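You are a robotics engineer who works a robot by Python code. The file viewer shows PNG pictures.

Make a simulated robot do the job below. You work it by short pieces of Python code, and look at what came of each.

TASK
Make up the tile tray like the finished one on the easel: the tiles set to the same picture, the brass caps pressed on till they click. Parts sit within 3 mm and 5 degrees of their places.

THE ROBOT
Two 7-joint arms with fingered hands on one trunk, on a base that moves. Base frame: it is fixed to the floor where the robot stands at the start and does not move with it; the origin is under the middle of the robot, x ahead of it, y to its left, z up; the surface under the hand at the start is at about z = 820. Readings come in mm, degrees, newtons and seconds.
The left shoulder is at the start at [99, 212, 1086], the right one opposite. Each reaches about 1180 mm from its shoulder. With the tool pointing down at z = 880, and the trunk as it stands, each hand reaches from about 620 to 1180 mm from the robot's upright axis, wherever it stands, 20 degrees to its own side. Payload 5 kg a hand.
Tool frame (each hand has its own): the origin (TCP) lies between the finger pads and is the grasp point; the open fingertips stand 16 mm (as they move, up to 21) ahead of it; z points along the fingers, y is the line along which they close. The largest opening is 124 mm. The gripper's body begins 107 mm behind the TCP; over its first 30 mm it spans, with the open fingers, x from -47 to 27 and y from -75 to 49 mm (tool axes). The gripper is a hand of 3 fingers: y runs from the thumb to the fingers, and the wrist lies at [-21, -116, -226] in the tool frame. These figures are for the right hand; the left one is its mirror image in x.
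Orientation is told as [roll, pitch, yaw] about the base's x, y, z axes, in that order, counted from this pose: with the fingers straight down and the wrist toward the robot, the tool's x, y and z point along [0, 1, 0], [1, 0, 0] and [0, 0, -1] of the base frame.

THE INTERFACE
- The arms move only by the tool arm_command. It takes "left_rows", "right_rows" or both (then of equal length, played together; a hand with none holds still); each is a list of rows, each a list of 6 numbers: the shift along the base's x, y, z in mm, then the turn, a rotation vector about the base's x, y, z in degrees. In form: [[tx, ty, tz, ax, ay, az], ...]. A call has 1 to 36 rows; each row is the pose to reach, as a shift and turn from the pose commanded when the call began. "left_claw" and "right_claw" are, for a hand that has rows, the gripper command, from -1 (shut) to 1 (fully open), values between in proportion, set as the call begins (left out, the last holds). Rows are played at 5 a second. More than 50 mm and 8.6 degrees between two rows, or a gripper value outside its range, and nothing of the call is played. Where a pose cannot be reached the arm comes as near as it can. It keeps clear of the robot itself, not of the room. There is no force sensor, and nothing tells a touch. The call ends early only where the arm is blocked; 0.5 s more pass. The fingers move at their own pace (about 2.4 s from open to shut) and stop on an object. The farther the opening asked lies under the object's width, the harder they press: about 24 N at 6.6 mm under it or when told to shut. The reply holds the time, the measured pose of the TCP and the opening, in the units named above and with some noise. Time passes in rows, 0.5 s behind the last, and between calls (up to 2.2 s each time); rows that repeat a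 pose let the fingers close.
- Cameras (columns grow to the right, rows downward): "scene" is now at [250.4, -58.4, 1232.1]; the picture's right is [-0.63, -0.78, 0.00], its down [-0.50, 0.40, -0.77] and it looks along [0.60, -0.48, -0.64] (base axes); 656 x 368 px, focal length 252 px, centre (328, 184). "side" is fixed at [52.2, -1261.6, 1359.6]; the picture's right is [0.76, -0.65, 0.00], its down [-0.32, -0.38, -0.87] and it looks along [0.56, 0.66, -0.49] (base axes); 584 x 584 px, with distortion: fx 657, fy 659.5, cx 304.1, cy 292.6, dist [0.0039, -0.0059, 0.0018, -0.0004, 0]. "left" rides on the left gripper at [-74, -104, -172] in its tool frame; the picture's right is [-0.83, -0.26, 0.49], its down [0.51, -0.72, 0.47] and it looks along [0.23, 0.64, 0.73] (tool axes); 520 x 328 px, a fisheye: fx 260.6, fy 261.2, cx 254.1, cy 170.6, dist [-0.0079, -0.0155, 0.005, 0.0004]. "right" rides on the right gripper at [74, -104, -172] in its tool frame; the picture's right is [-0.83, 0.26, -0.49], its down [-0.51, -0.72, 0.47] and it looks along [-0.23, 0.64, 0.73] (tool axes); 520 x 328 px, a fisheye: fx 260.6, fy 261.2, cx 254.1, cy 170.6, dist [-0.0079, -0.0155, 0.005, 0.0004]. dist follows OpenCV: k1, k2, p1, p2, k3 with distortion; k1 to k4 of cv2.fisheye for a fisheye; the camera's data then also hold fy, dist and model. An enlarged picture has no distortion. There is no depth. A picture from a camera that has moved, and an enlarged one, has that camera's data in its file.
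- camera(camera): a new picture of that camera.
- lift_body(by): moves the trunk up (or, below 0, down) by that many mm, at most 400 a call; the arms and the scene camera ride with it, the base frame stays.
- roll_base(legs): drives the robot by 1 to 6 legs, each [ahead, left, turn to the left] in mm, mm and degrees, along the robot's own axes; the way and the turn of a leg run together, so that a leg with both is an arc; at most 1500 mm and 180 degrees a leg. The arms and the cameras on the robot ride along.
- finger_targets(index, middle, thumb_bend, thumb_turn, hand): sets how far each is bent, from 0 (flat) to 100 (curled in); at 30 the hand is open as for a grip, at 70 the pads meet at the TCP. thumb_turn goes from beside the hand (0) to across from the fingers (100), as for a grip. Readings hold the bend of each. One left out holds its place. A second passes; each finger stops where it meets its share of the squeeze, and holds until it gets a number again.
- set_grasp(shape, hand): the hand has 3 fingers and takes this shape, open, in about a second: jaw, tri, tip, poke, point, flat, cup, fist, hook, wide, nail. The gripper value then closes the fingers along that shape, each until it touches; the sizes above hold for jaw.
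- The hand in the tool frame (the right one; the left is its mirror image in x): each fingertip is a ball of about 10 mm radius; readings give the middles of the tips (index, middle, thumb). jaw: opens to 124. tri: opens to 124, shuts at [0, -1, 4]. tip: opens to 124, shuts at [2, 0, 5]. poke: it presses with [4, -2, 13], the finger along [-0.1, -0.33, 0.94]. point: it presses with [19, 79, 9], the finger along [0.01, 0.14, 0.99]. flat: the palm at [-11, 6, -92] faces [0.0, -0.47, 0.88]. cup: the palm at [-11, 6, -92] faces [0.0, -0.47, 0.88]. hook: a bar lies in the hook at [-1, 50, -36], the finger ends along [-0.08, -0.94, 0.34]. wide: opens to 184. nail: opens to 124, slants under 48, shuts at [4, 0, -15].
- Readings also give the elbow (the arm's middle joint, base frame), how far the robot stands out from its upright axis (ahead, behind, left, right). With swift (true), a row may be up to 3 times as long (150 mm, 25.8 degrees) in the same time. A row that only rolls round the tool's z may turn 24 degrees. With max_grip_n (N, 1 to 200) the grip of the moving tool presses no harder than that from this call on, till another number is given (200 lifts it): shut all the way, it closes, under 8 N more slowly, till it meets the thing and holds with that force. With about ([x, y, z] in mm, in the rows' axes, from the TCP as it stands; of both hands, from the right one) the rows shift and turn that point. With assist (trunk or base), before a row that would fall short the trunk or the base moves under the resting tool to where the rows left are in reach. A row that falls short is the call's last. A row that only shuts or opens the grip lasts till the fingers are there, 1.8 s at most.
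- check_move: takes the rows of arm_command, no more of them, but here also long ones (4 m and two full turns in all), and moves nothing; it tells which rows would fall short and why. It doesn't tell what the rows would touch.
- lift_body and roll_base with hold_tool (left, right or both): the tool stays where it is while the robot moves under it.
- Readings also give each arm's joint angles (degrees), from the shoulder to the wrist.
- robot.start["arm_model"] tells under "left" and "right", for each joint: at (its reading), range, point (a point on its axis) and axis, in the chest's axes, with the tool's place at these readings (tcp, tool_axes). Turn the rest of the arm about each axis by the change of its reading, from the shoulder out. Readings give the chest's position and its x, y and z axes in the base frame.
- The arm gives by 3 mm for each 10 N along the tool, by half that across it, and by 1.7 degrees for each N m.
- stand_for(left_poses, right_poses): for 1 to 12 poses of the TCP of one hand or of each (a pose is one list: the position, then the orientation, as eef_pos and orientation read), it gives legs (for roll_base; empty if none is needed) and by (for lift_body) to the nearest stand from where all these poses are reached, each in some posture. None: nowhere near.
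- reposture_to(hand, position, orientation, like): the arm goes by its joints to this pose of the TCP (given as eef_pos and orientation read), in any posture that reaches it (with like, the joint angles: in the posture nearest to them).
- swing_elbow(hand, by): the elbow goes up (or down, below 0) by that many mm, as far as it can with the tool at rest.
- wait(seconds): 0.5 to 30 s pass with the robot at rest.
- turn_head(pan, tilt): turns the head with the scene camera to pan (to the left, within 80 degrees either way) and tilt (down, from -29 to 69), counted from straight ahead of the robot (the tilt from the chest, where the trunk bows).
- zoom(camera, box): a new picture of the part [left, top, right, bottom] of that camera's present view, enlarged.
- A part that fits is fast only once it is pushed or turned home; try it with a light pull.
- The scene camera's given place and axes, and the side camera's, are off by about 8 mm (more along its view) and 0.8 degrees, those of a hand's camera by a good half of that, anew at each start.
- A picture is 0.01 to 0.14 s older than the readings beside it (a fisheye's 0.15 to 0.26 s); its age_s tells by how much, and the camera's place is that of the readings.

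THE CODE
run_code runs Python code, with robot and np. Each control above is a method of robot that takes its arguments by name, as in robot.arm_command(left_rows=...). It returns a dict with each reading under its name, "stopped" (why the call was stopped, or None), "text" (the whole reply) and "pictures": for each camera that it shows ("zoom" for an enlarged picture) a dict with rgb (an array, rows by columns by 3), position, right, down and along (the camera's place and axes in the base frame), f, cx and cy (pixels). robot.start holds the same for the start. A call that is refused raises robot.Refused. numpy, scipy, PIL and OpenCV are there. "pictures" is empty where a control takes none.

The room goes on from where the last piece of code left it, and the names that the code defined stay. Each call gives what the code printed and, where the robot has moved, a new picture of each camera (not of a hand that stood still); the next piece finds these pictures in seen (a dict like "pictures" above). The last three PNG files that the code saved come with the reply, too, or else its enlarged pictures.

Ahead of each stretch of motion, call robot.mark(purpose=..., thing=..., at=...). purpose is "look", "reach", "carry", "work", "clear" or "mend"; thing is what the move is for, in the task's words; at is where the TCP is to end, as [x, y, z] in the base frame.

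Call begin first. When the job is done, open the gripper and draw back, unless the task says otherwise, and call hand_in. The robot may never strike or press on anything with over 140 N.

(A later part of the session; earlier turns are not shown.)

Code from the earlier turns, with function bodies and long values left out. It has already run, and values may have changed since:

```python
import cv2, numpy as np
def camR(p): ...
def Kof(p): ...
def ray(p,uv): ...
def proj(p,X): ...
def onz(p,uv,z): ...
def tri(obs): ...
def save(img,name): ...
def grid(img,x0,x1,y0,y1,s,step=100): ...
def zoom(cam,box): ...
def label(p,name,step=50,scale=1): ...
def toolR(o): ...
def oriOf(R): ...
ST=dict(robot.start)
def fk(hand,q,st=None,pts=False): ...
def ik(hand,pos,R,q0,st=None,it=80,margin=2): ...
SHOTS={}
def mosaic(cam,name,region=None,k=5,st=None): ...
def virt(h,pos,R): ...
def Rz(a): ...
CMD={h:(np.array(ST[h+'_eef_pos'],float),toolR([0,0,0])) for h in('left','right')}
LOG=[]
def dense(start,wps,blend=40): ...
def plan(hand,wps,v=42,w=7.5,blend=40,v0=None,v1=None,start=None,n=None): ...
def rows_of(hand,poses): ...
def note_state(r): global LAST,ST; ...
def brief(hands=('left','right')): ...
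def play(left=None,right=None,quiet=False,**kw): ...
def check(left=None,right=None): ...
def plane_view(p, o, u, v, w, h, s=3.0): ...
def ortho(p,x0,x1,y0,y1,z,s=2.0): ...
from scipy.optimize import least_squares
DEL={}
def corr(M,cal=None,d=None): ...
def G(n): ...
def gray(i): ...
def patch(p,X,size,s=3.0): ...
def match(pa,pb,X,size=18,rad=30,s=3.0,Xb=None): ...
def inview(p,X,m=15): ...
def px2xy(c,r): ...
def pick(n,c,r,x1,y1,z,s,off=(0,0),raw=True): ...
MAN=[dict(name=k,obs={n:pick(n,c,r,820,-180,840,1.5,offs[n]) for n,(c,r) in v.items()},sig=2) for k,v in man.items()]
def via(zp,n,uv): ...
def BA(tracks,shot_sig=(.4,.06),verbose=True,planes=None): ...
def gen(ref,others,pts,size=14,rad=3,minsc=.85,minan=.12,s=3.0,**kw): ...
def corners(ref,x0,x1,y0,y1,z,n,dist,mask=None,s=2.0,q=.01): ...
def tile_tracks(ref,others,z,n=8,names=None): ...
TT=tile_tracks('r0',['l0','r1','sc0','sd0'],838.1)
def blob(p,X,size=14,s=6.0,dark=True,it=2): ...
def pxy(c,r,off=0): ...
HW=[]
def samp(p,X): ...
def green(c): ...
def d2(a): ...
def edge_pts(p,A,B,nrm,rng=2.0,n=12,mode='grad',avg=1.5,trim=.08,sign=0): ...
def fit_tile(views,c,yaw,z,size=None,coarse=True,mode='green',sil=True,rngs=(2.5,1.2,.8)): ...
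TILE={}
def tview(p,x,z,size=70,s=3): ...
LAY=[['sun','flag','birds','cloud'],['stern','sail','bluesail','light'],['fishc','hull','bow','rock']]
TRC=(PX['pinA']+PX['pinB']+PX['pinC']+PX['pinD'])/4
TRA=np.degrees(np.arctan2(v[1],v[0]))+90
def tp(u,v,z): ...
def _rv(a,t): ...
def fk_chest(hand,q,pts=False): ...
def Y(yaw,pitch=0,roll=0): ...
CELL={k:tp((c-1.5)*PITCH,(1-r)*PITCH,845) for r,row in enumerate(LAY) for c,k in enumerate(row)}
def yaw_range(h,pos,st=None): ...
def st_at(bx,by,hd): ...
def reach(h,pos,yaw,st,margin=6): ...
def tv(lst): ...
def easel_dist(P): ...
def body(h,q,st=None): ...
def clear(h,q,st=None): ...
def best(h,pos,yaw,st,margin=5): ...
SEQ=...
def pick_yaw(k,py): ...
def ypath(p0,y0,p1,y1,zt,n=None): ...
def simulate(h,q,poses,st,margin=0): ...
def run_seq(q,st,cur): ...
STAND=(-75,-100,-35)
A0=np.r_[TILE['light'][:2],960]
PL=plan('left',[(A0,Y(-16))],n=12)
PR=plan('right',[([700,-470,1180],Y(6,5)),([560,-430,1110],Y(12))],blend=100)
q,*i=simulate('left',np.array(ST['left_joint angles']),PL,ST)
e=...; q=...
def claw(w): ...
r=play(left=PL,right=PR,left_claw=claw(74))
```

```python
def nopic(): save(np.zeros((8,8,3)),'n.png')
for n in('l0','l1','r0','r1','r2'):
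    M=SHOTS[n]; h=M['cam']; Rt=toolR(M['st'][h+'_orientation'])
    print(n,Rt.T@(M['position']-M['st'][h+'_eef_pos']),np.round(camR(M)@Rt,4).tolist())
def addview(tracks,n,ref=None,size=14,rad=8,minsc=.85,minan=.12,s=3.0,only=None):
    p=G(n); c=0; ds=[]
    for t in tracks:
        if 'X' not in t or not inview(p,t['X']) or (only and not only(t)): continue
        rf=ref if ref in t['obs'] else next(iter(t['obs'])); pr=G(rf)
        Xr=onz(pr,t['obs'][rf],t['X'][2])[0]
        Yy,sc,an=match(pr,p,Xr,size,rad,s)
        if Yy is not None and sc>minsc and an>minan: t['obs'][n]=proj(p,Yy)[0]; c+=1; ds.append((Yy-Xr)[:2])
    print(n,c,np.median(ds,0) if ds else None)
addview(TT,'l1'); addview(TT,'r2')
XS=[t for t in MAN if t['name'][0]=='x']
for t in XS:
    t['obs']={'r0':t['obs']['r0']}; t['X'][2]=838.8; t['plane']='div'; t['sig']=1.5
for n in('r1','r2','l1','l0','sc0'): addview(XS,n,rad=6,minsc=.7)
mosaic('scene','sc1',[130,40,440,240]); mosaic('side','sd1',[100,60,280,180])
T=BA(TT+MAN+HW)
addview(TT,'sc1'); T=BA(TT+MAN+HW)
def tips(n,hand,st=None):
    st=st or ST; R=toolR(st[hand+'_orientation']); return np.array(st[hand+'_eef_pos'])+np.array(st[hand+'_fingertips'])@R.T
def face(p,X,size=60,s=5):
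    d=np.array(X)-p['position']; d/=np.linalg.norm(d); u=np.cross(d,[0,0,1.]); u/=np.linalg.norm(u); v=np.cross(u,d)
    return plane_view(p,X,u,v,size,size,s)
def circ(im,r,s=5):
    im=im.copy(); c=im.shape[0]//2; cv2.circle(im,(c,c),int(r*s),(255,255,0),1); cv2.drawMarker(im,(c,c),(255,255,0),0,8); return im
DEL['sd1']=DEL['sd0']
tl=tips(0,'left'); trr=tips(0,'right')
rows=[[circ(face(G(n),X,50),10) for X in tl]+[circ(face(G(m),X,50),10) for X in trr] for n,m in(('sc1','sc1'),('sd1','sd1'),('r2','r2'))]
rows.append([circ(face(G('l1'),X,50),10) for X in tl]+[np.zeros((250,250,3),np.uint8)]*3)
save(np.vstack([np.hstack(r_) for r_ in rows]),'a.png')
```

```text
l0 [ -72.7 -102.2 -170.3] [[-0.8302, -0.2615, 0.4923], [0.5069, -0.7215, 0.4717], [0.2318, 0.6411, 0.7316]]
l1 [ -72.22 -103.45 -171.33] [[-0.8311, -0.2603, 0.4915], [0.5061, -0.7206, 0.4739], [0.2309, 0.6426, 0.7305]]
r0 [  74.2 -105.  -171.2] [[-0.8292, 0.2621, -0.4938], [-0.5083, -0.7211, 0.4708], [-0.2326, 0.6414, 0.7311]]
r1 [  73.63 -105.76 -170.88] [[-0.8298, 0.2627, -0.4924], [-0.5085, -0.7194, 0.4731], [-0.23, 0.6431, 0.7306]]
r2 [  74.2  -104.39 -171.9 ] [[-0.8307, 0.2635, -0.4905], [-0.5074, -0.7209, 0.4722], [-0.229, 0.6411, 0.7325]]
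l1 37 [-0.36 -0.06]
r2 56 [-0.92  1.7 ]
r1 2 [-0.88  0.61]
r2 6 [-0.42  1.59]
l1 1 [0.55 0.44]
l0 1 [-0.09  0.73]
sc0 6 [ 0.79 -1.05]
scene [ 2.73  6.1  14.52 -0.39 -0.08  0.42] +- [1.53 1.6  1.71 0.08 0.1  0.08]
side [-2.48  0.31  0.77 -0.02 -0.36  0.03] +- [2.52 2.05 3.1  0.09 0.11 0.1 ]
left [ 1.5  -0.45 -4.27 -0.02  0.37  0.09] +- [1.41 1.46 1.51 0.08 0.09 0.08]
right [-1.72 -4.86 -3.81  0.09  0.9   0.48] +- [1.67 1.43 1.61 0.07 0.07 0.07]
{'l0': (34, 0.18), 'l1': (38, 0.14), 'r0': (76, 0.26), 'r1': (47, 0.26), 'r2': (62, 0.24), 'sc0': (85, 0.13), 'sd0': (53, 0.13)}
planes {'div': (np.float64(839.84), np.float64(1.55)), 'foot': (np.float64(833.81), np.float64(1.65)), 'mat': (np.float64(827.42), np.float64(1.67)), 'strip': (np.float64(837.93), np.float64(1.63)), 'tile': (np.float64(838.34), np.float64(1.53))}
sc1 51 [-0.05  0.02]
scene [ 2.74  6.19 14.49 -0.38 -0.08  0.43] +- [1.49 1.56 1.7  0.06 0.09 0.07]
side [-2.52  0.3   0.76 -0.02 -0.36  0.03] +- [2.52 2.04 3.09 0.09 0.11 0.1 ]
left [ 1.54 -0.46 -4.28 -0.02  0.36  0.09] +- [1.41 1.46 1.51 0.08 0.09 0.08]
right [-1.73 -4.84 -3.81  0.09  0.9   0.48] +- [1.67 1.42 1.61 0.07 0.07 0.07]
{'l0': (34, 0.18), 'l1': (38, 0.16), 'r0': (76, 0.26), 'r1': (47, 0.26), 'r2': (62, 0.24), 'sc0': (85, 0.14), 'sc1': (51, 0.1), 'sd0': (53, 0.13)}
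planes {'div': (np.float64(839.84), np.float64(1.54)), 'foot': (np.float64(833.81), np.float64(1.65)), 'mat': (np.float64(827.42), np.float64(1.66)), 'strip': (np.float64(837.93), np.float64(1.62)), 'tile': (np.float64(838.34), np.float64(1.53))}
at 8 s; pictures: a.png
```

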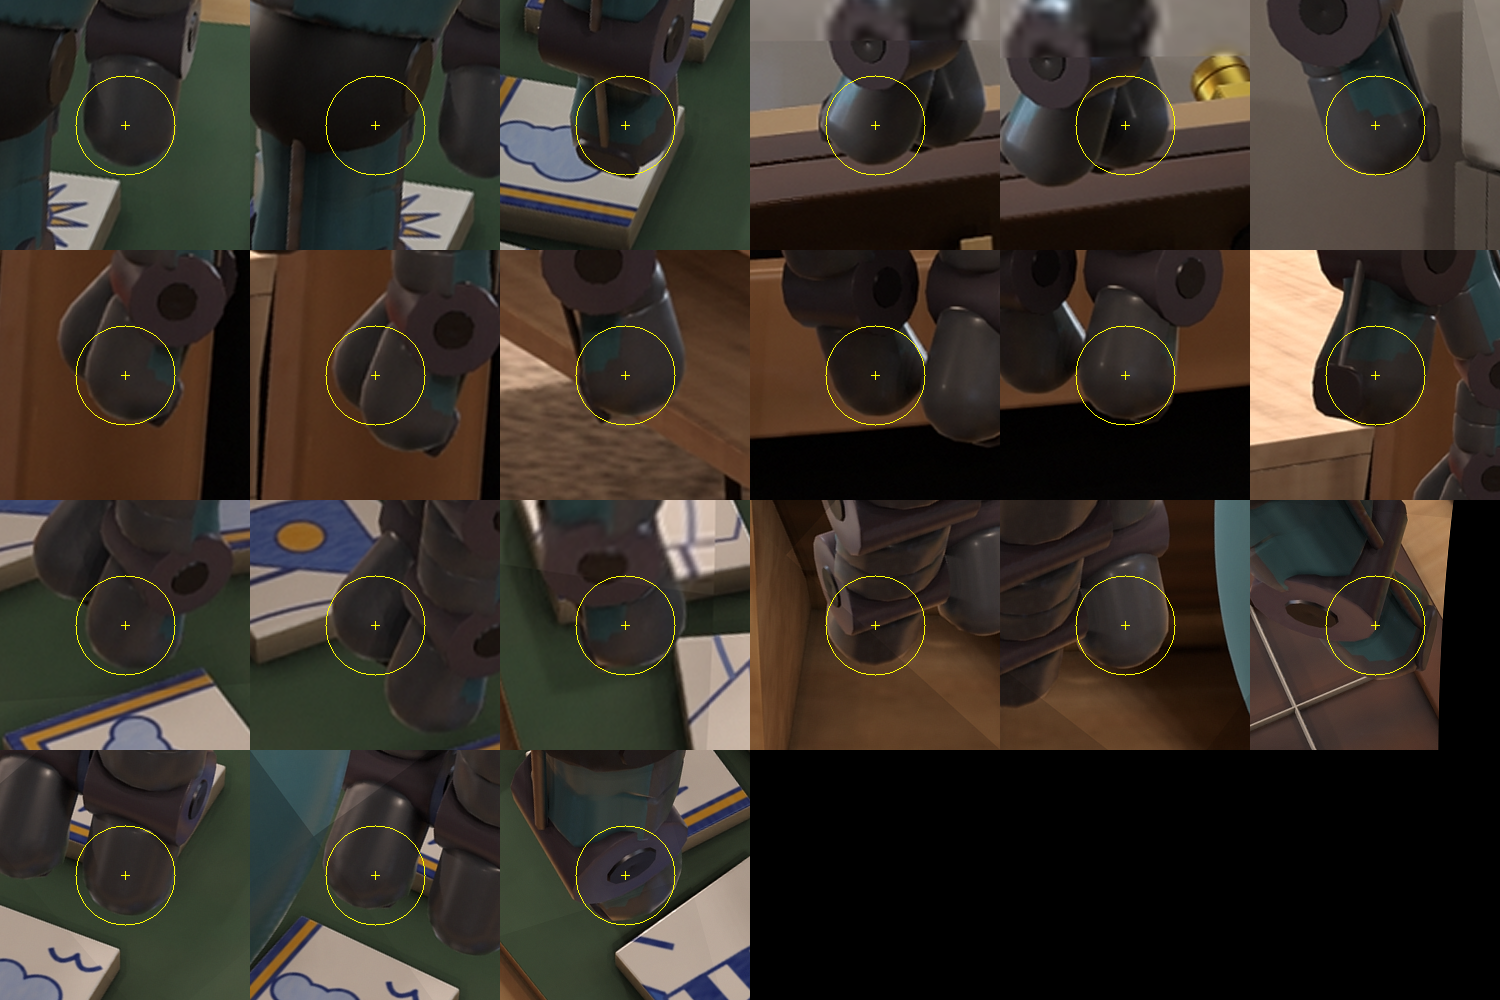

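```python
robot.mark(purpose='reach',thing='lighthouse tile (stand that reaches tiles, tray and hardware)',at=A0.round().tolist())
r=robot.roll_base(legs=[[-42,-120,-35]],hold_tool='left'); note_state(r); print(r['text'])
nopic()
```

```text
t: 14.1
left_eef_pos: [659.3, -91.6, 957.7]
left_orientation: [0.0, 0.0, -16.2]
left_gripper_width: 74.5
left_shape: jaw
left_bend: [46.0, 46.0, 46.0, 99.0]
left_fingertips: [[-7.4, 46.2, 4.6], [14.0, 46.0, 4.9], [-0.4, -48.2, 5.0]]
left_joint angles: [124.8, 89.1, -74.1, 132.1, 67.1, -83.3, 61.9]
left_elbow: [439.2, 378.8, 1097.1]
right_eef_pos: [131.7, -775.1, 1109.6]
right_orientation: [-0.2, 0.1, -23.6]
right_gripper_width: 123.6
right_shape: jaw
right_bend: [30.0, 30.0, 30.0, 97.0]
right_fingertips: [[8.5, 70.9, 4.0], [-16.3, 71.4, 4.6], [0.1, -71.4, 1.7]]
right_joint angles: [12.6, 91.2, 58.5, 122.8, 95.5, -84.7, 23.8]
right_elbow: [-365.8, -739.0, 1116.7]
trunk travel left (down, up): [-275.0, 288.0]
robot x, y, heading: [-76.0, -101.2, -35.3]
stands out: [674.0, 297.0, 771.0, 770.0]
chest position: [-7.2, -149.9, 1099.1]
chest axes: [[0.6583, -0.4677, -0.5898], [0.5793, 0.8151, 0.0001], [0.4808, -0.3417, 0.8075]]
head pan, tilt: [-38.9, 39.9]
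at 14 s; pictures: scene, right, left, side, n.png
```

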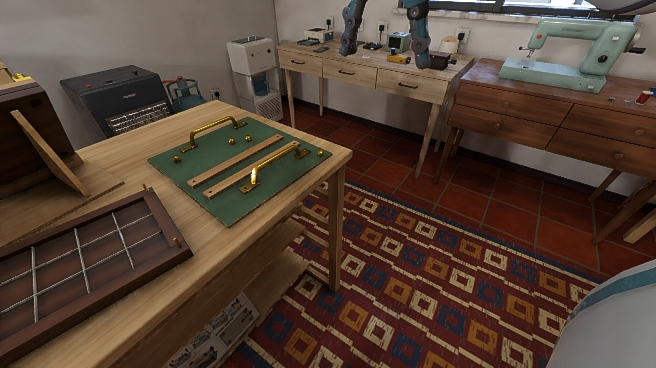

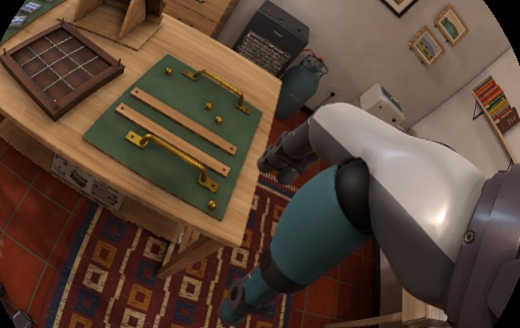

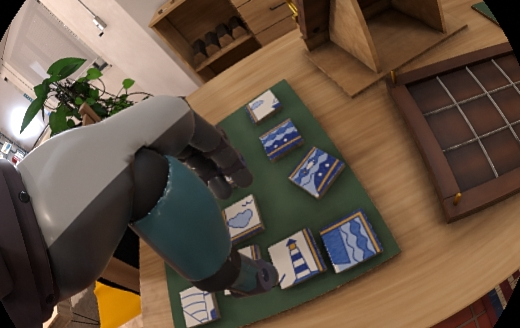

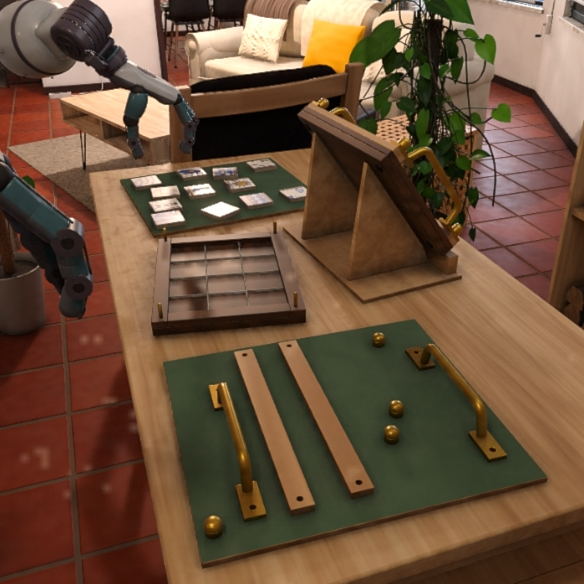

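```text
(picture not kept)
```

```python
robot.mark(purpose='look',thing='tiles and tray',at=ST['left_eef_pos'])
r=robot.turn_head(pan=20,tilt=38); note_state(r); brief()
for h in CMD: CMD[h]=(np.array(ST[h+'_eef_pos'],float),toolR(ST[h+'_orientation']))
mosaic('scene','sc2',[10,60,656,320]); mosaic('left','l2',[150,0,520,328]); mosaic('right','r3',[0,0,270,230])
addview(TT,'sc2'); addview(TT,'l2'); addview(XS,'sc2',rad=6,minsc=.7)
for t in HW:
    if t['name'][0] in 'sh' and 'X' in t or t['name']=='h2L':
        X=t.get('X',onz(G('sc0'),t['obs']['sc0'],833.8)[0])
        for n in('r3','sc2'):
            if inview(G(n),X):
                try:
                    Xa,da=blob(G(n),X)
                    print(t['name'],n,(Xa-X).round(1),da)
                    if min(da)>6.2 and max(da)<8: t['obs'][n]=proj(G(n),Xa)[0]
                except Exception as e: print(t['name'],n,'fail')
T=BA(TT+MAN+HW); print({k:v.round(2).tolist() for k,v in DEL.items()})
nopic()
```

```text
t=15.8 left pos [659.2, -91.4, 958.0] ori [0.0, 0.0, -16.2] w 74.5 | err [ 1.2 -5.5 -2. ] [ 0.   0.  -0.2] q [125, 89, -74, 132, 67, -83, 62]
t=15.8 right pos [131.7, -774.9, 1109.6] ori [-0.2, 0.1, -23.6] w 123.6 | err [-428.3 -344.9   -0.4] [ -0.2   0.1 -35.6] q [13, 91, 58, 123, 96, -85, 24]
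sc2 54 [-0.08  0.69]
l2 36 [0.13 0.04]
sc2 6 [0.22 0.45]
s1L r3 [2.4 0.4 0. ] (7.2, 7.3)
s1L sc2 [0.1 0.5 0. ] (7.1, 7.3)
s1R r3 [2.3 0.7 0. ] (7.1, 7.3)
s1R sc2 [0.1 0.4 0. ] (7.1, 7.1)
s2L r3 [2.6 0.5 0. ] (7.2, 7.3)
s2L sc2 [0.  0.6 0. ] (7.1, 7.3)
s2R r3 [2.2 0.6 0. ] (7.0, 7.3)
s2R sc2 [0.  0.4 0. ] (6.9, 7.2)
h1L r3 [2.8 0.2 0. ] (7.1, 7.4)
h1L sc2 [0.1 0.4 0. ] (6.7, 7.3)
h1R r3 [2.3 0.5 0. ] (7.1, 7.4)
h1R sc2 [0.1 0.2 0. ] (6.6, 7.2)
h2L r3 [2.3 0.3 0. ] (7.3, 7.6)
h2L sc2 [0.  0.7 0. ] (7.0, 7.3)
h2R r3 [2.1 0.5 0. ] (6.9, 7.3)
h2R sc2 [-0.   0.4  0. ] (6.8, 7.2)
scene [ 3.84  6.03 15.25 -0.36 -0.12  0.41] +- [0.93 1.35 1.35 0.05 0.07 0.06]
side [-2.5  -0.35  2.41 -0.03 -0.38  0.01] +- [1.95 1.76 2.3  0.08 0.09 0.09]
left [ 2.22 -0.59 -4.35 -0.04  0.36  0.04] +- [1.11 1.14 1.3  0.06 0.07 0.07]
right [-1.71 -4.36 -3.84  0.09  0.9   0.43] +- [1.33 1.12 1.41 0.06 0.06 0.06]
{'l0': (34, 0.2), 'l1': (38, 0.13), 'l2': (36, 0.12), 'r0': (76, 0.26), 'r1': (47, 0.26), 'r2': (62, 0.24), 'r3': (8, 0.24), 'sc0': (86, 0.13), 'sc1': (51, 0.11), 'sc2': (68, 0.11), 'sd0': (53, 0.11)}
planes {'div': (np.float64(840.3), np.float64(1.49)), 'foot': (np.float64(834.36), np.float64(1.57)), 'mat': (np.float64(828.0), np.float64(1.61)), 'strip': (np.float64(838.5), np.float64(1.56)), 'tile': (np.float64(838.76), np.float64(1.48))}
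{'l0': [-0.05, 0.15, -0.27, -0.04, -0.01, 0.0], 'r0': [0.03, -0.23, -0.0, 0.05, -0.05, 0.01], 'r1': [-0.3, -0.23, 0.12, -0.03, -0.03, 0.03], 'sc0': [-0.09, -0.04, 0.01, -0.01, -0.01, -0.0], 'sd0': [-0.01, -0.0, 0.01, -0.0, -0.0, 0.0], 'l1': [-0.03, -0.09, -0.35, 0.04, 0.01, 0.03], 'r2': [0.22, 0.18, -0.11, 0.02, 0.1, -0.01], 'sc1': [-0.1, 0.05, -0.06, 0.01, -0.0, 0.01], 'sd1': [-0.01, 0.0, 0.0, -0.0, -0.0, 0.0], 'l2': [0.12, -0.07, 0.54, -0.01, 0.01, -0.03], 'r3': [0.01, 0.21, -0.08, -0.04, 0.01, -0.02], 'sc2': [0.21, 0.01, 0.11, 0.0, 0.01, 0.0]}
at 16 s; pictures: scene, side, n.png
```

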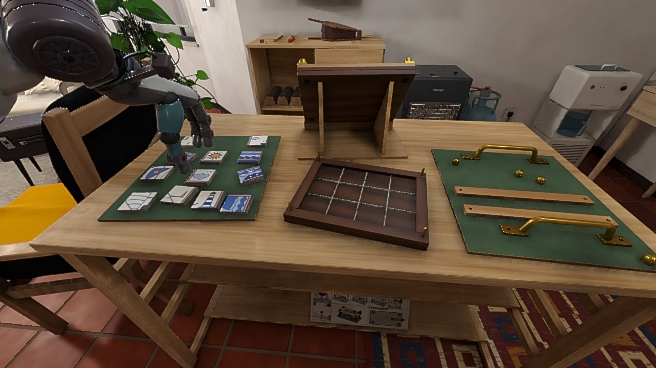

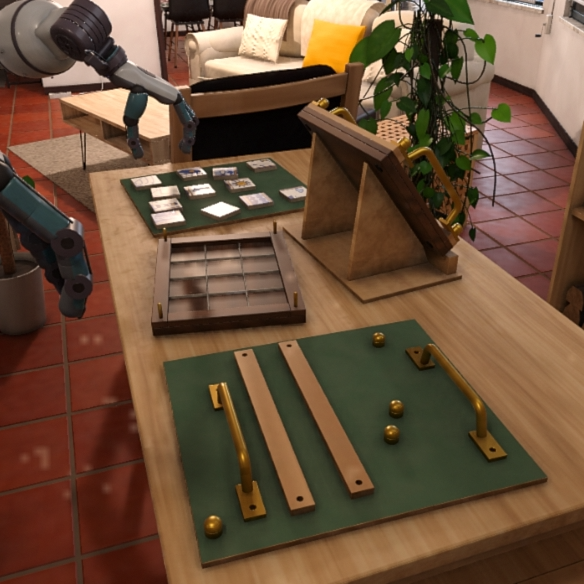

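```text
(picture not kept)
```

```python
ZT=838.7; ZMAT=828.0
def fit_model(views,segfun,x0,sig,rngs=(2.0,1.0,.7),n_per=4.0,fs=.2,mask=None,ret=False):
    """segfun(x) -> list of (A,B,nrm,opt); edges are searched along nrm; residual is the distance of the sight ray's plane"""
    x=np.array(x0,float); x0=x.copy(); sig=np.array(sig,float)
    for rng in rngs:
        E=[]
        for i,(A,B,nr,opt) in enumerate(segfun(x)):
            for vi,p in enumerate(views):
                if 'vis' in opt and not opt['vis'](p): continue
                n=max(3,int(np.linalg.norm(B-A)/n_per))
                for P in edge_pts(p,A,B,nr,rng,n=n,mode=opt.get('mode','grad'),trim=opt.get('trim',.05),sign=opt.get('sign',0)):
                    if inview(p,P) and (mask is None or mask(p,P)): d=P-p['position']; E.append((i,vi,d/np.linalg.norm(d),P))
        I=np.array([e[0] for e in E]); V=np.array([e[1] for e in E]); D=np.array([e[2] for e in E]); O=np.array([views[e[1]]['position'] for e in E])
        def f(v):
            S=segfun(v); A=np.array([s[0] for s in S])[I]; B=np.array([s[1] for s in S])[I]
            nn=np.cross(B-A,D); nn/=np.linalg.norm(nn,axis=1)[:,None]; r=((A-O)*nn).sum(1)
            return np.r_[np.sign(r)*fs*np.sqrt(np.log1p((r/fs)**2))/.25,(v-x0)/sig]
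        s=least_squares(f,x,x_scale=1.0); x=s.x
    r=fs*np.sqrt(np.expm1((s.fun[:len(E)]*.25/fs)**2)); ok=r<.35
    cnt=np.zeros((len(views),I.max()+1),int); np.add.at(cnt,(V[ok],I[ok]),1)
    sd=np.sqrt(np.diag(np.linalg.inv(s.jac.T@s.jac)))
    info=dict(cnt=cnt,med=float(np.median(r)),sd=sd,n=len(E),ok=int(ok.sum()),pts=[(e[1],e[3],o) for e,o in zip(E,ok)])
    return x,info
def tray_segs(x,inner=True):
    cx,cy,a,z,ho,vo,hi,vi=x[:8]; c=np.array([cx,cy,z]); u=d2(a-90); v=d2(a); S=[]
    for hu,hv in((ho,vo),(hi,vi))[:2 if inner else 1]:
        for sg in(1,-1):
            S.append((c+sg*hu*u-hv*v,c+sg*hu*u+hv*v,sg*u,{})); S.append((c+sg*hv*v-hu*u,c+sg*hv*v+hu*u,sg*v,{}))
    return S
VS=['r0','r1','r2','l1','l2','sc0','sc2','sd0','r3']
x,info=fit_model([G(n) for n in VS],tray_segs,[TRC[0],TRC[1],TRA,846.2,145,114.5,122,91.5],[3,3,1,3,2,2,2,2],rngs=(2.5,1.5,.8))
print(x,info['sd'],info['med'],info['ok'],info['n']); print(info['cnt'])
TRAY=x.copy(); TRC=np.array([x[0],x[1],x[3]]); TRA=x[2]; ZRIM=x[3]
for k in TILE:
    vs=[G(n) for n in('r0','sc0','r1','r2','sc2')]+([G('l1'),G('l2')] if k in('light','rock','stern','hull','bow') else [])
    xx,nn,e=fit_tile(vs,TILE[k],TILE[k][2],ZT,size=58,coarse=False,rngs=(1.6,1.0,.7)); TILE[k]=xx; print(k,xx.round(2),nn,round(e,2))
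ims=[plane_view(G(n),tp(0,0,840.3),d2(TRA-90),d2(TRA),260,200,3) for n in('r0','r2','l2','sc2')]
for im in ims:
    for u in(-122,-61,0,61,122):
        for v in(-91.5,-30.5,30.5,91.5): cv2.drawMarker(im,(int(round((u+130)*3-.5)),int(round((100-v)*3-.5))),(255,0,0),0,7)
save(np.vstack([np.hstack(ims[:2]),np.hstack(ims[2:])]),'a.png')
```

```text
[ 575.9  -426.93  -31.17  846.82  145.    114.39  122.34   91.58] [0.01 0.01 0.01 0.02 0.02 0.01 0.02 0.01] 0.1706720789703695 2774 3373
[[19 72 55 47  0 60 45 60]
 [ 0  0 49 16  0 36 31 13]
 [11 56 56 53  7 48 36 46]
 [ 0 70 22 23  0 61 33 21]
 [ 0 72  9 24  0 61 37  8]
 [55 66 49 72 13 44 28 50]
 [57 70 56 72 35 53 45 40]
 [42 63 54 55 44 61 33  2]
 [57 66 24 68 17 60  8 58]]
birds [ 966.44   -6.91 -105.56   58.  ] [50 25 55 55] 0.17
fishc [866.96   3.02 148.62  58.  ] [27 56 58 38] 0.1
sun [847.71 -82.78  71.5   58.  ] [60 47 56 56] 0.12
stern [ 910.16 -208.98  -12.48   57.99] [57 83 77 82] 0.13
hull [ 819.69 -183.9   164.46   58.  ] [66 74 76 84] 0.08
bluesail [805.64  52.93 165.78  58.  ] [38 42 38 37] 0.12
cloud [757.22 -57.6  162.58  58.  ] [40 57 59 47] 0.1
bow [ 730.3  -181.72 -171.32   57.99] [73 81 72 77] 0.13
sail [694.89  68.81  75.35  58.  ] [33 35 25 44] 0.19
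flag [ 694.32  -18.46 -113.94   57.73] [48 46 44 46] 0.08
light [656.63 -86.7  -15.82  57.64] [69 65 44 67] 0.06
rock [ 626.28 -149.1    72.19   57.99] [70 54 82 82] 0.09
at 16 s; pictures: a.png
```

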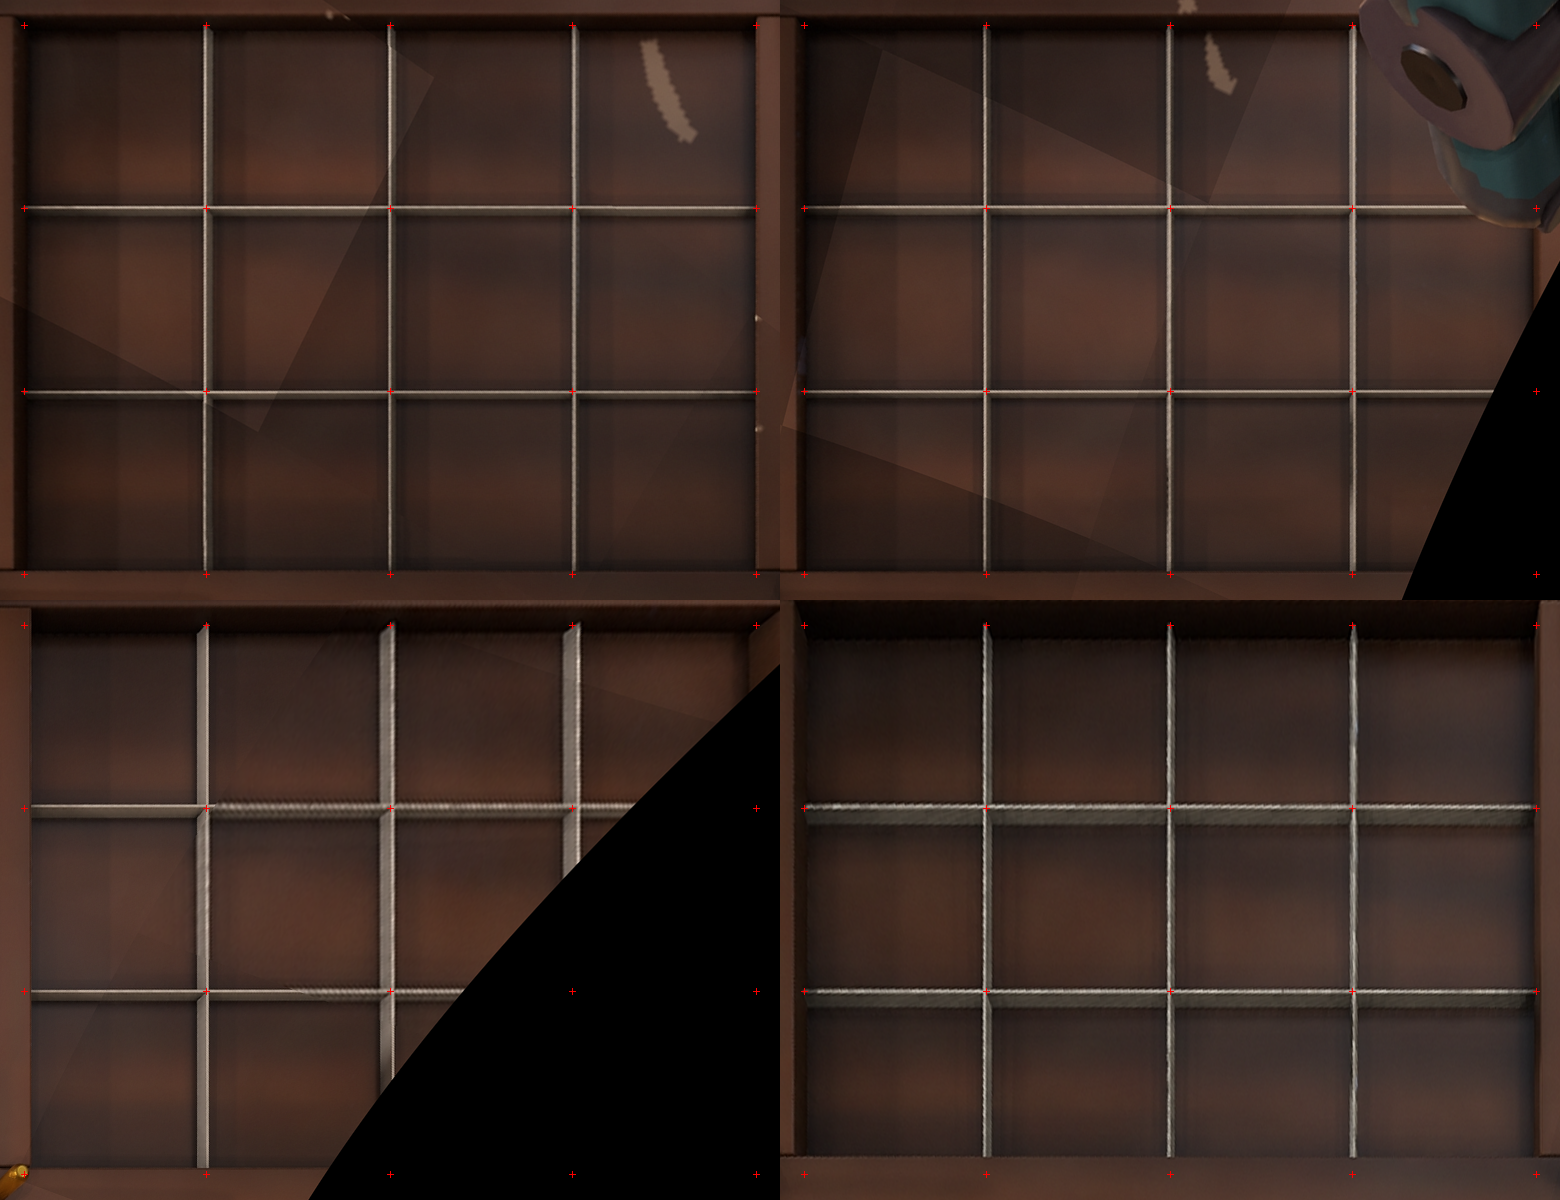

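```python
PITCH=61.2; ZFLOOR=835.6; TH=10.7
CELL={k:tp((c-1.5)*PITCH+.2,(1-r)*PITCH+.1,ZFLOOR+TH) for r,row in enumerate(LAY) for c,k in enumerate(row)}
def meas(h): return np.array(ST[h+'_eef_pos'],float),toolR(ST[h+'_orientation'])
def err(h):
    p,R=meas(h); return p-CMD[h][0],R@CMD[h][1].T
def aim(h,p,R,rot=True):
    e,E=err(h); return np.array(p,float)-e,(E.T@R if rot else R)
HGRIP=2.5
def grasp_pose(k,yaw):
    return np.r_[TILE[k][:2],ZT+HGRIP+5]+d2(yaw)*.9,Y(yaw)
k,py=SEQ[0]; y0=pick_yaw(k,py); g=grasp_pose(k,y0); print(k,y0,g[0])
P=plan('left',[aim('left',*g)],v1=5)
print(len(P),simulate('left',np.array(ST['left_joint angles']),P,ST))
robot.mark(purpose='reach',thing='lighthouse tile',at=g[0].round().tolist())
r=play(left=P); print(np.array(ST['left_eef_pos'])-g[0])
```

```text
light -15.956061924388493 [657.49 -86.95 846.2 ]
7 (array([116.33,  91.38, -82.69, 134.05,  54.44, -72.06,  68.26]), 0.2, 201, 194, 3)
t=17.5 left pos [658.5, -86.3, 847.8] ori [0.1, 0.0, -16.2] w 74.5 | err [1.  0.7 1.6] [ 0.1 -0.  -0.2] q [114, 91, -80, 134, 55, -72, 68]
[1.01 0.65 1.6 ]
at 18 s; pictures: scene, left, side
```

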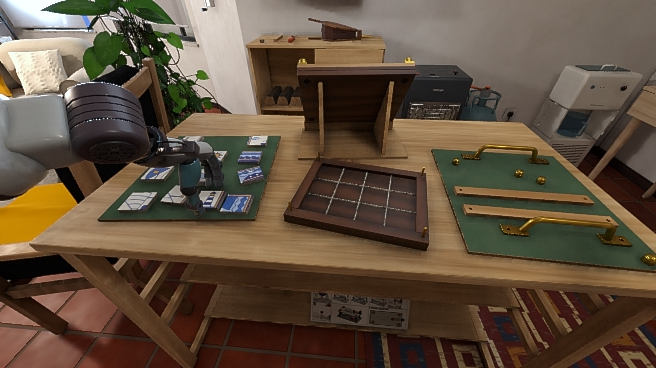

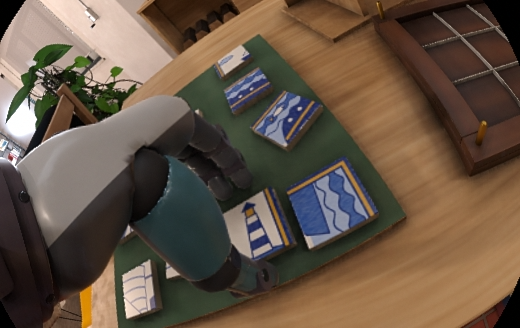

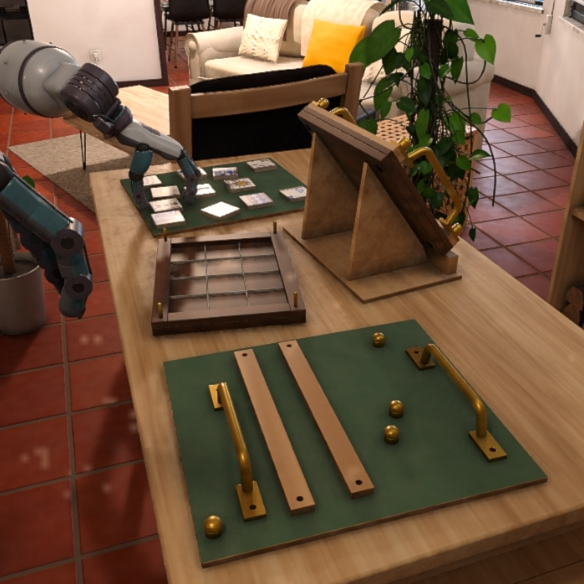

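```python
def reg(cam,X,size):
    b=robot.camera(camera=cam)['pictures'][cam]; b=dict(b); b['cam']=cam; p=corr(b)
    Q=np.array([np.array(X)+np.array([a,b_,c])*np.array(size)/2 for a in(-1,1) for b_ in(-1,1) for c in(-1,1)]); uv=proj(p,Q)
    return [*(uv.min(0)-1),*(uv.max(0)+1)]
def snap(cam,name,X,size=(110,110,50),k=6):
    M=mosaic(cam,name,reg(cam,X,size),k=k)
    if cam=='side': DEL[name]=DEL['sd0']
    elif cam=='scene': DEL[name]=DEL['sc2']
    return G(name)
mosaic('left','l3',[190,20,520,300],k=6); addview(TT,'l3',rad=4)
M=SHOTS['l3']; print(toolR(ST['left_orientation']).T@(M['position']-ST['left_eef_pos']))
X=np.r_[TILE['light'][:2],840]; a=snap('side','tmp_sd',X); b=snap('scene','tmp_sc',X)
def draw_tips(p,X,size,s,hand='left'):
    im=face(p,X,size,s).copy(); d=np.array(X)-p['position']; D=np.linalg.norm(d); d/=D; u=np.cross(d,[0,0,1.]); u/=np.linalg.norm(u); v=np.cross(u,d)
    for t in tips(0,hand):
        w=t-p['position']; sc=D/(w@d); cv2.circle(im,(int(round((w@u*sc+size/2)*s-.5)),int(round((size/2-w@v*sc)*s-.5))),int(10*sc*s),(255,255,0),1)
    return im
save(np.hstack([draw_tips(p,X,130,4) for p in(a,b,G('l3'))]),'a.png')
```

```text
l3 29 [-1.83 -0.66]
[ -75.25 -103.74 -170.73]
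at 18 s; pictures: a.png
```

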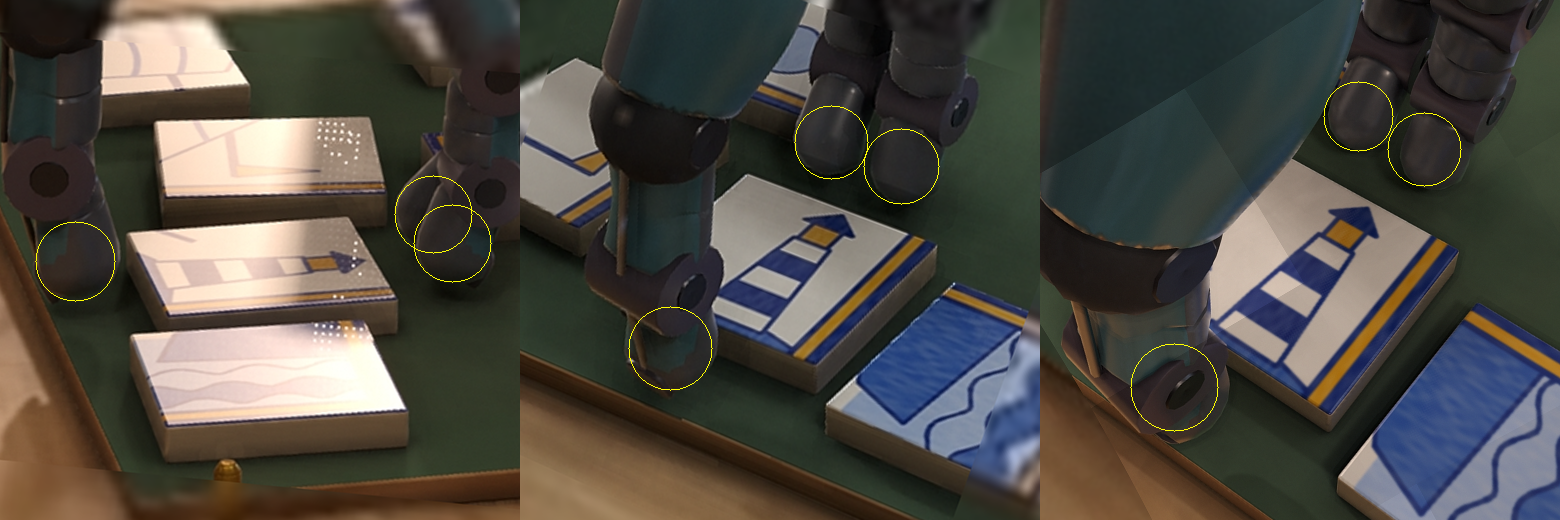

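```python
Rt=toolR(ST['left_orientation'])
for nm,p in (('call',LAST['pictures'].get('left')),('now',robot.camera(camera='left')['pictures']['left']),('l3',SHOTS['l3'])):
    if p: print(nm,p['position'],Rt.T@(p['position']-ST['left_eef_pos']),np.round(camR(p)@Rt,4).tolist(),p['age_s'])
M=SHOTS['l2']; Rt2=toolR(M['st']['left_orientation']); print('l2',Rt2.T@(M['position']-M['st']['left_eef_pos']),np.round(camR(M)@Rt2,4).tolist())
M=SHOTS['r3']; Rt2=toolR(M['st']['right_orientation']); print('r3',Rt2.T@(M['position']-M['st']['right_eef_pos']),np.round(camR(M)@Rt2,4).tolist())
r=robot.check_move(left_rows=[[0,0,0,0,0,0]]); print(r['text']); print(tips(0,'left'))
for s,c in LOG: print(s['t'],s['left_eef_pos'],(fk('left',s['left_joint angles'],s)[0]-s['left_eef_pos']).round(1),(fk('right',s['right_joint angles'],s)[0]-s['right_eef_pos']).round(1),s['chest position'])
T=BA(TT+MAN+HW,shot_sig=(1.2,.15)); print({k:v.round(2).tolist() for k,v in DEL.items()})
nopic()
```

```text
now [ 537.8 -129.9 1018.4] [ -75.25 -103.74 -170.73] [[-0.8292, -0.2617, 0.494], [0.5078, -0.7222, 0.4697], [0.2338, 0.6402, 0.7318]] 0.236
l3 [ 537.8 -129.9 1018.4] [ -75.25 -103.74 -170.73] [[-0.8292, -0.2617, 0.494], [0.5078, -0.7222, 0.4697], [0.2338, 0.6402, 0.7318]] 0.236
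l2 [ -73.99 -103.78 -172.5 ] [[-0.8287, -0.2609, 0.4952], [0.5086, -0.7206, 0.4715], [0.2337, 0.6425, 0.7298]]
r3 [  72.51 -103.72 -171.97] [[-0.8298, 0.2629, -0.4924], [-0.5086, -0.7195, 0.4728], [-0.23, 0.6427, 0.7308]]
every row is in reach
left fingertips at the last pose, as now bent (base frame): [[700.0, -108.0, 842.0], [706.0, -86.0, 842.0], [612.0, -74.0, 843.0]]
[[ 700.8  -106.29  843.19]
 [ 706.58  -85.68  842.92]
 [ 612.1   -73.23  842.8 ]]
3.4 [789.0, -119.2, 1045.9] [ 2.2 -0.3 -0.5] [ 1.  -1.4  0.1] [84.3, -0.8, 1099.1]
5.2 [789.7, -119.2, 1045.6] [ 1.8  0.8 -0.7] [ 1.9 -1.  -0.2] [84.4, 0.1, 1098.3]
8.2 [658.8, -85.3, 958.2] [ 0.4 -0.3 -0.7] [ 0.2 -0.1  0.1] [83.4, -0.3, 1096.4]
14.1 [659.3, -91.6, 957.7] [ 0.8 -1.1  1.5] [ 0.6 -1.3  1.3] [-7.2, -149.9, 1099.1]
15.8 [659.2, -91.4, 958.0] [ 0.7 -0.7  1.1] [ 0.5 -1.3  1.4] [-7.3, -149.7, 1099.1]
17.5 [658.5, -86.3, 847.8] [-0.2 -0.7  1.2] [ 0.6 -1.4  1.4] [-7.3, -149.7, 1099.1]
scene [ 4.06  6.11 15.49 -0.35 -0.16  0.35] +- [1.64 1.81 1.85 0.09 0.12 0.11]
side [-0.43 -0.04  2.03 -0.04 -0.43 -0.02] +- [2.88 2.38 3.23 0.15 0.18 0.17]
left [ 1.82 -0.51 -3.93 -0.04  0.33 -0.03] +- [1.64 1.63 1.7  0.1  0.1  0.11]
right [-1.2  -4.63 -2.98  0.1   0.83  0.34] +- [1.78 1.64 1.76 0.1  0.1  0.11]
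{'l0': (34, 0.22), 'l1': (38, 0.17), 'l2': (36, 0.16), 'l3': (29, 0.23), 'r0': (76, 0.26), 'r1': (47, 0.22), 'r2': (62, 0.21), 'r3': (8, 0.21), 'sc0': (86, 0.12), 'sc1': (51, 0.12), 'sc2': (68, 0.11), 'sd0': (53, 0.11)}
planes {'div': (np.float64(839.68), np.float64(1.91)), 'foot': (np.float64(833.76), np.float64(1.95)), 'mat': (np.float64(827.39), np.float64(1.99)), 'strip': (np.float64(837.89), np.float64(1.94)), 'tile': (np.float64(838.16), np.float64(1.91))}
{'l0': [0.27, 0.09, -0.13, -0.07, 0.02, -0.0], 'r0': [0.17, -0.14, -0.08, 0.06, -0.04, 0.04], 'r1': [-0.46, -1.19, 0.47, -0.06, -0.03, 0.03], 'sc0': [-0.13, 0.01, 0.22, -0.02, -0.01, 0.0], 'sd0': [-0.02, -0.0, 0.08, -0.0, -0.03, -0.0], 'l1': [0.45, -0.09, -0.31, 0.01, 0.03, 0.04], 'r2': [-0.13, 0.4, -0.51, 0.04, 0.16, 0.01], 'sc1': [-0.21, 0.21, 0.09, 0.01, 0.0, 0.01], 'sd1': [-0.01, 0.0, 0.0, -0.0, -0.0, 0.0], 'l2': [0.62, -0.1, 0.65, -0.04, 0.03, -0.03], 'r3': [0.24, 0.18, -0.35, -0.02, 0.06, -0.01], 'sc2': [0.5, 0.02, 0.31, -0.01, -0.0, 0.01], 'tmp_sd': [-0.01, -0.0, 0.01, -0.0, -0.0, 0.0], 'tmp_sc': [0.21, 0.01, 0.11, 0.0, 0.01, 0.0], 'l3': [-1.04, 0.02, -0.84, 0.09, -0.02, -0.01]}
at 18 s; pictures: scene, side, n.png
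```

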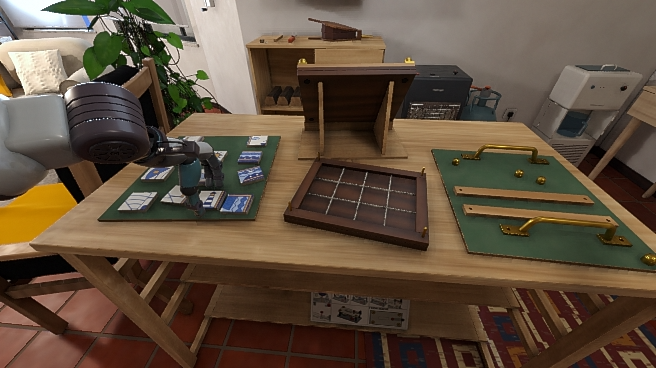

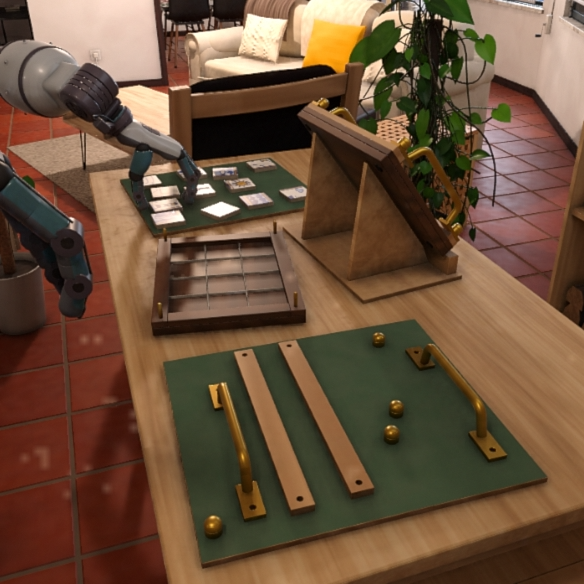

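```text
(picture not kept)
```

```python
T=BA(TT+MAN+HW,shot_sig=(.7,.1),verbose=False)
ZT=float(np.median([t['X'][2] for t in TT])); ZMAT=float(np.median([t['X'][2] for t in HW if t['plane']=='mat'])); ZDIV=float(np.median([t['X'][2] for t in XS])); print(ZT,ZMAT,ZDIV)
x,info=fit_model([G(n) for n in VS],tray_segs,TRAY,[3,3,1,3,2,2,2,2],rngs=(2.0,1.2,.8)); print(x,info['med'],info['ok'],info['n'])
TRAY=x.copy(); TRC=np.array([x[0],x[1],x[3]]); TRA=x[2]; ZRIM=x[3]
def uvz(X): d=np.array(X)-TRC; return np.array([d@d2(TRA-90),d@d2(TRA),X[2]])
print(np.array([uvz(t['X']) for t in XS]))
for k in TILE:
    vs=[G(n) for n in('r0','sc0','r1','r2','sc2')]+([G('l1'),G('l2')] if k in('light','rock','stern','hull','bow') else [])
    xx,nn,e=fit_tile(vs,TILE[k],TILE[k][2],ZT,size=58,coarse=False,rngs=(1.6,1.0,.7)); TILE[k]=xx; print(k,xx.round(2),nn,round(e,2))
k,py=SEQ[0]; y0=pick_yaw(k,py); g=grasp_pose(k,y0); print(g[0],np.array(ST['left_eef_pos'])-g[0])
robot.mark(purpose='reach',thing='lighthouse tile',at=g[0].round().tolist())
a=aim('left',*g)
r=play(left=[a,a,a],left_claw=claw(44),max_grip_n=8); print(ST['left_fingertips'],ST['left_bend'])
```

```text
838.5411075740218 827.8009219479944 840.087423482463
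[ 576.19 -427.1   -31.14  846.63  145.08  114.49  122.42   91.67] 0.18391197829026854 2773 3393
[[-60.86  31.11 840.08]
 [ -0.41  31.21 840.09]
 [ 61.15  30.58 840.1 ]
 [-61.44 -30.28 840.08]
 [  0.33 -29.85 840.09]
 [ 61.61 -29.9  840.1 ]]
birds [ 966.56   -6.67 -105.52   58.  ] [52 34 55 54] 0.17
fishc [867.08   3.18 148.67  58.  ] [27 56 59 39] 0.1
sun [847.88 -82.63  71.54  58.  ] [60 45 56 56] 0.12
stern [ 910.45 -208.84  -12.45   57.99] [60 83 76 81] 0.13
hull [ 819.94 -183.81  164.51   58.  ] [65 73 82 84] 0.08
bluesail [805.69  53.08 165.82  58.  ] [39 42 38 37] 0.13
cloud [757.33 -57.5  162.62  58.  ] [40 57 58 47] 0.1
bow [ 730.5  -181.68 -171.28   57.99] [72 82 72 77] 0.13
sail [694.86  68.89  75.4   58.  ] [32 35 23 42] 0.19
flag [ 694.38  -18.39 -113.9    57.75] [48 47 44 47] 0.09
light [656.74 -86.67 -15.78  57.66] [67 65 49 67] 0.08
rock [ 626.43 -149.11   72.24   58.  ] [70 56 82 81] 0.09
[657.6  -86.92 846.04] [0.9  0.62 1.76]
t=18.6 left pos [657.3, -87.8, 846.4] ori [0.1, 0.0, -15.8] w 53.3 | err [ 0.7 -0.2  2. ] [ 0.2 -0.1 -0.1] q [114, 91, -80, 134, 54, -72, 69]
[[-7.7, 33.9, 5.4], [15.5, 34.4, 3.3], [0.2, -38.9, 3.6]] [54.0, 54.0, 51.0, 100.0]
at 19 s; pictures: scene, left, side
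```

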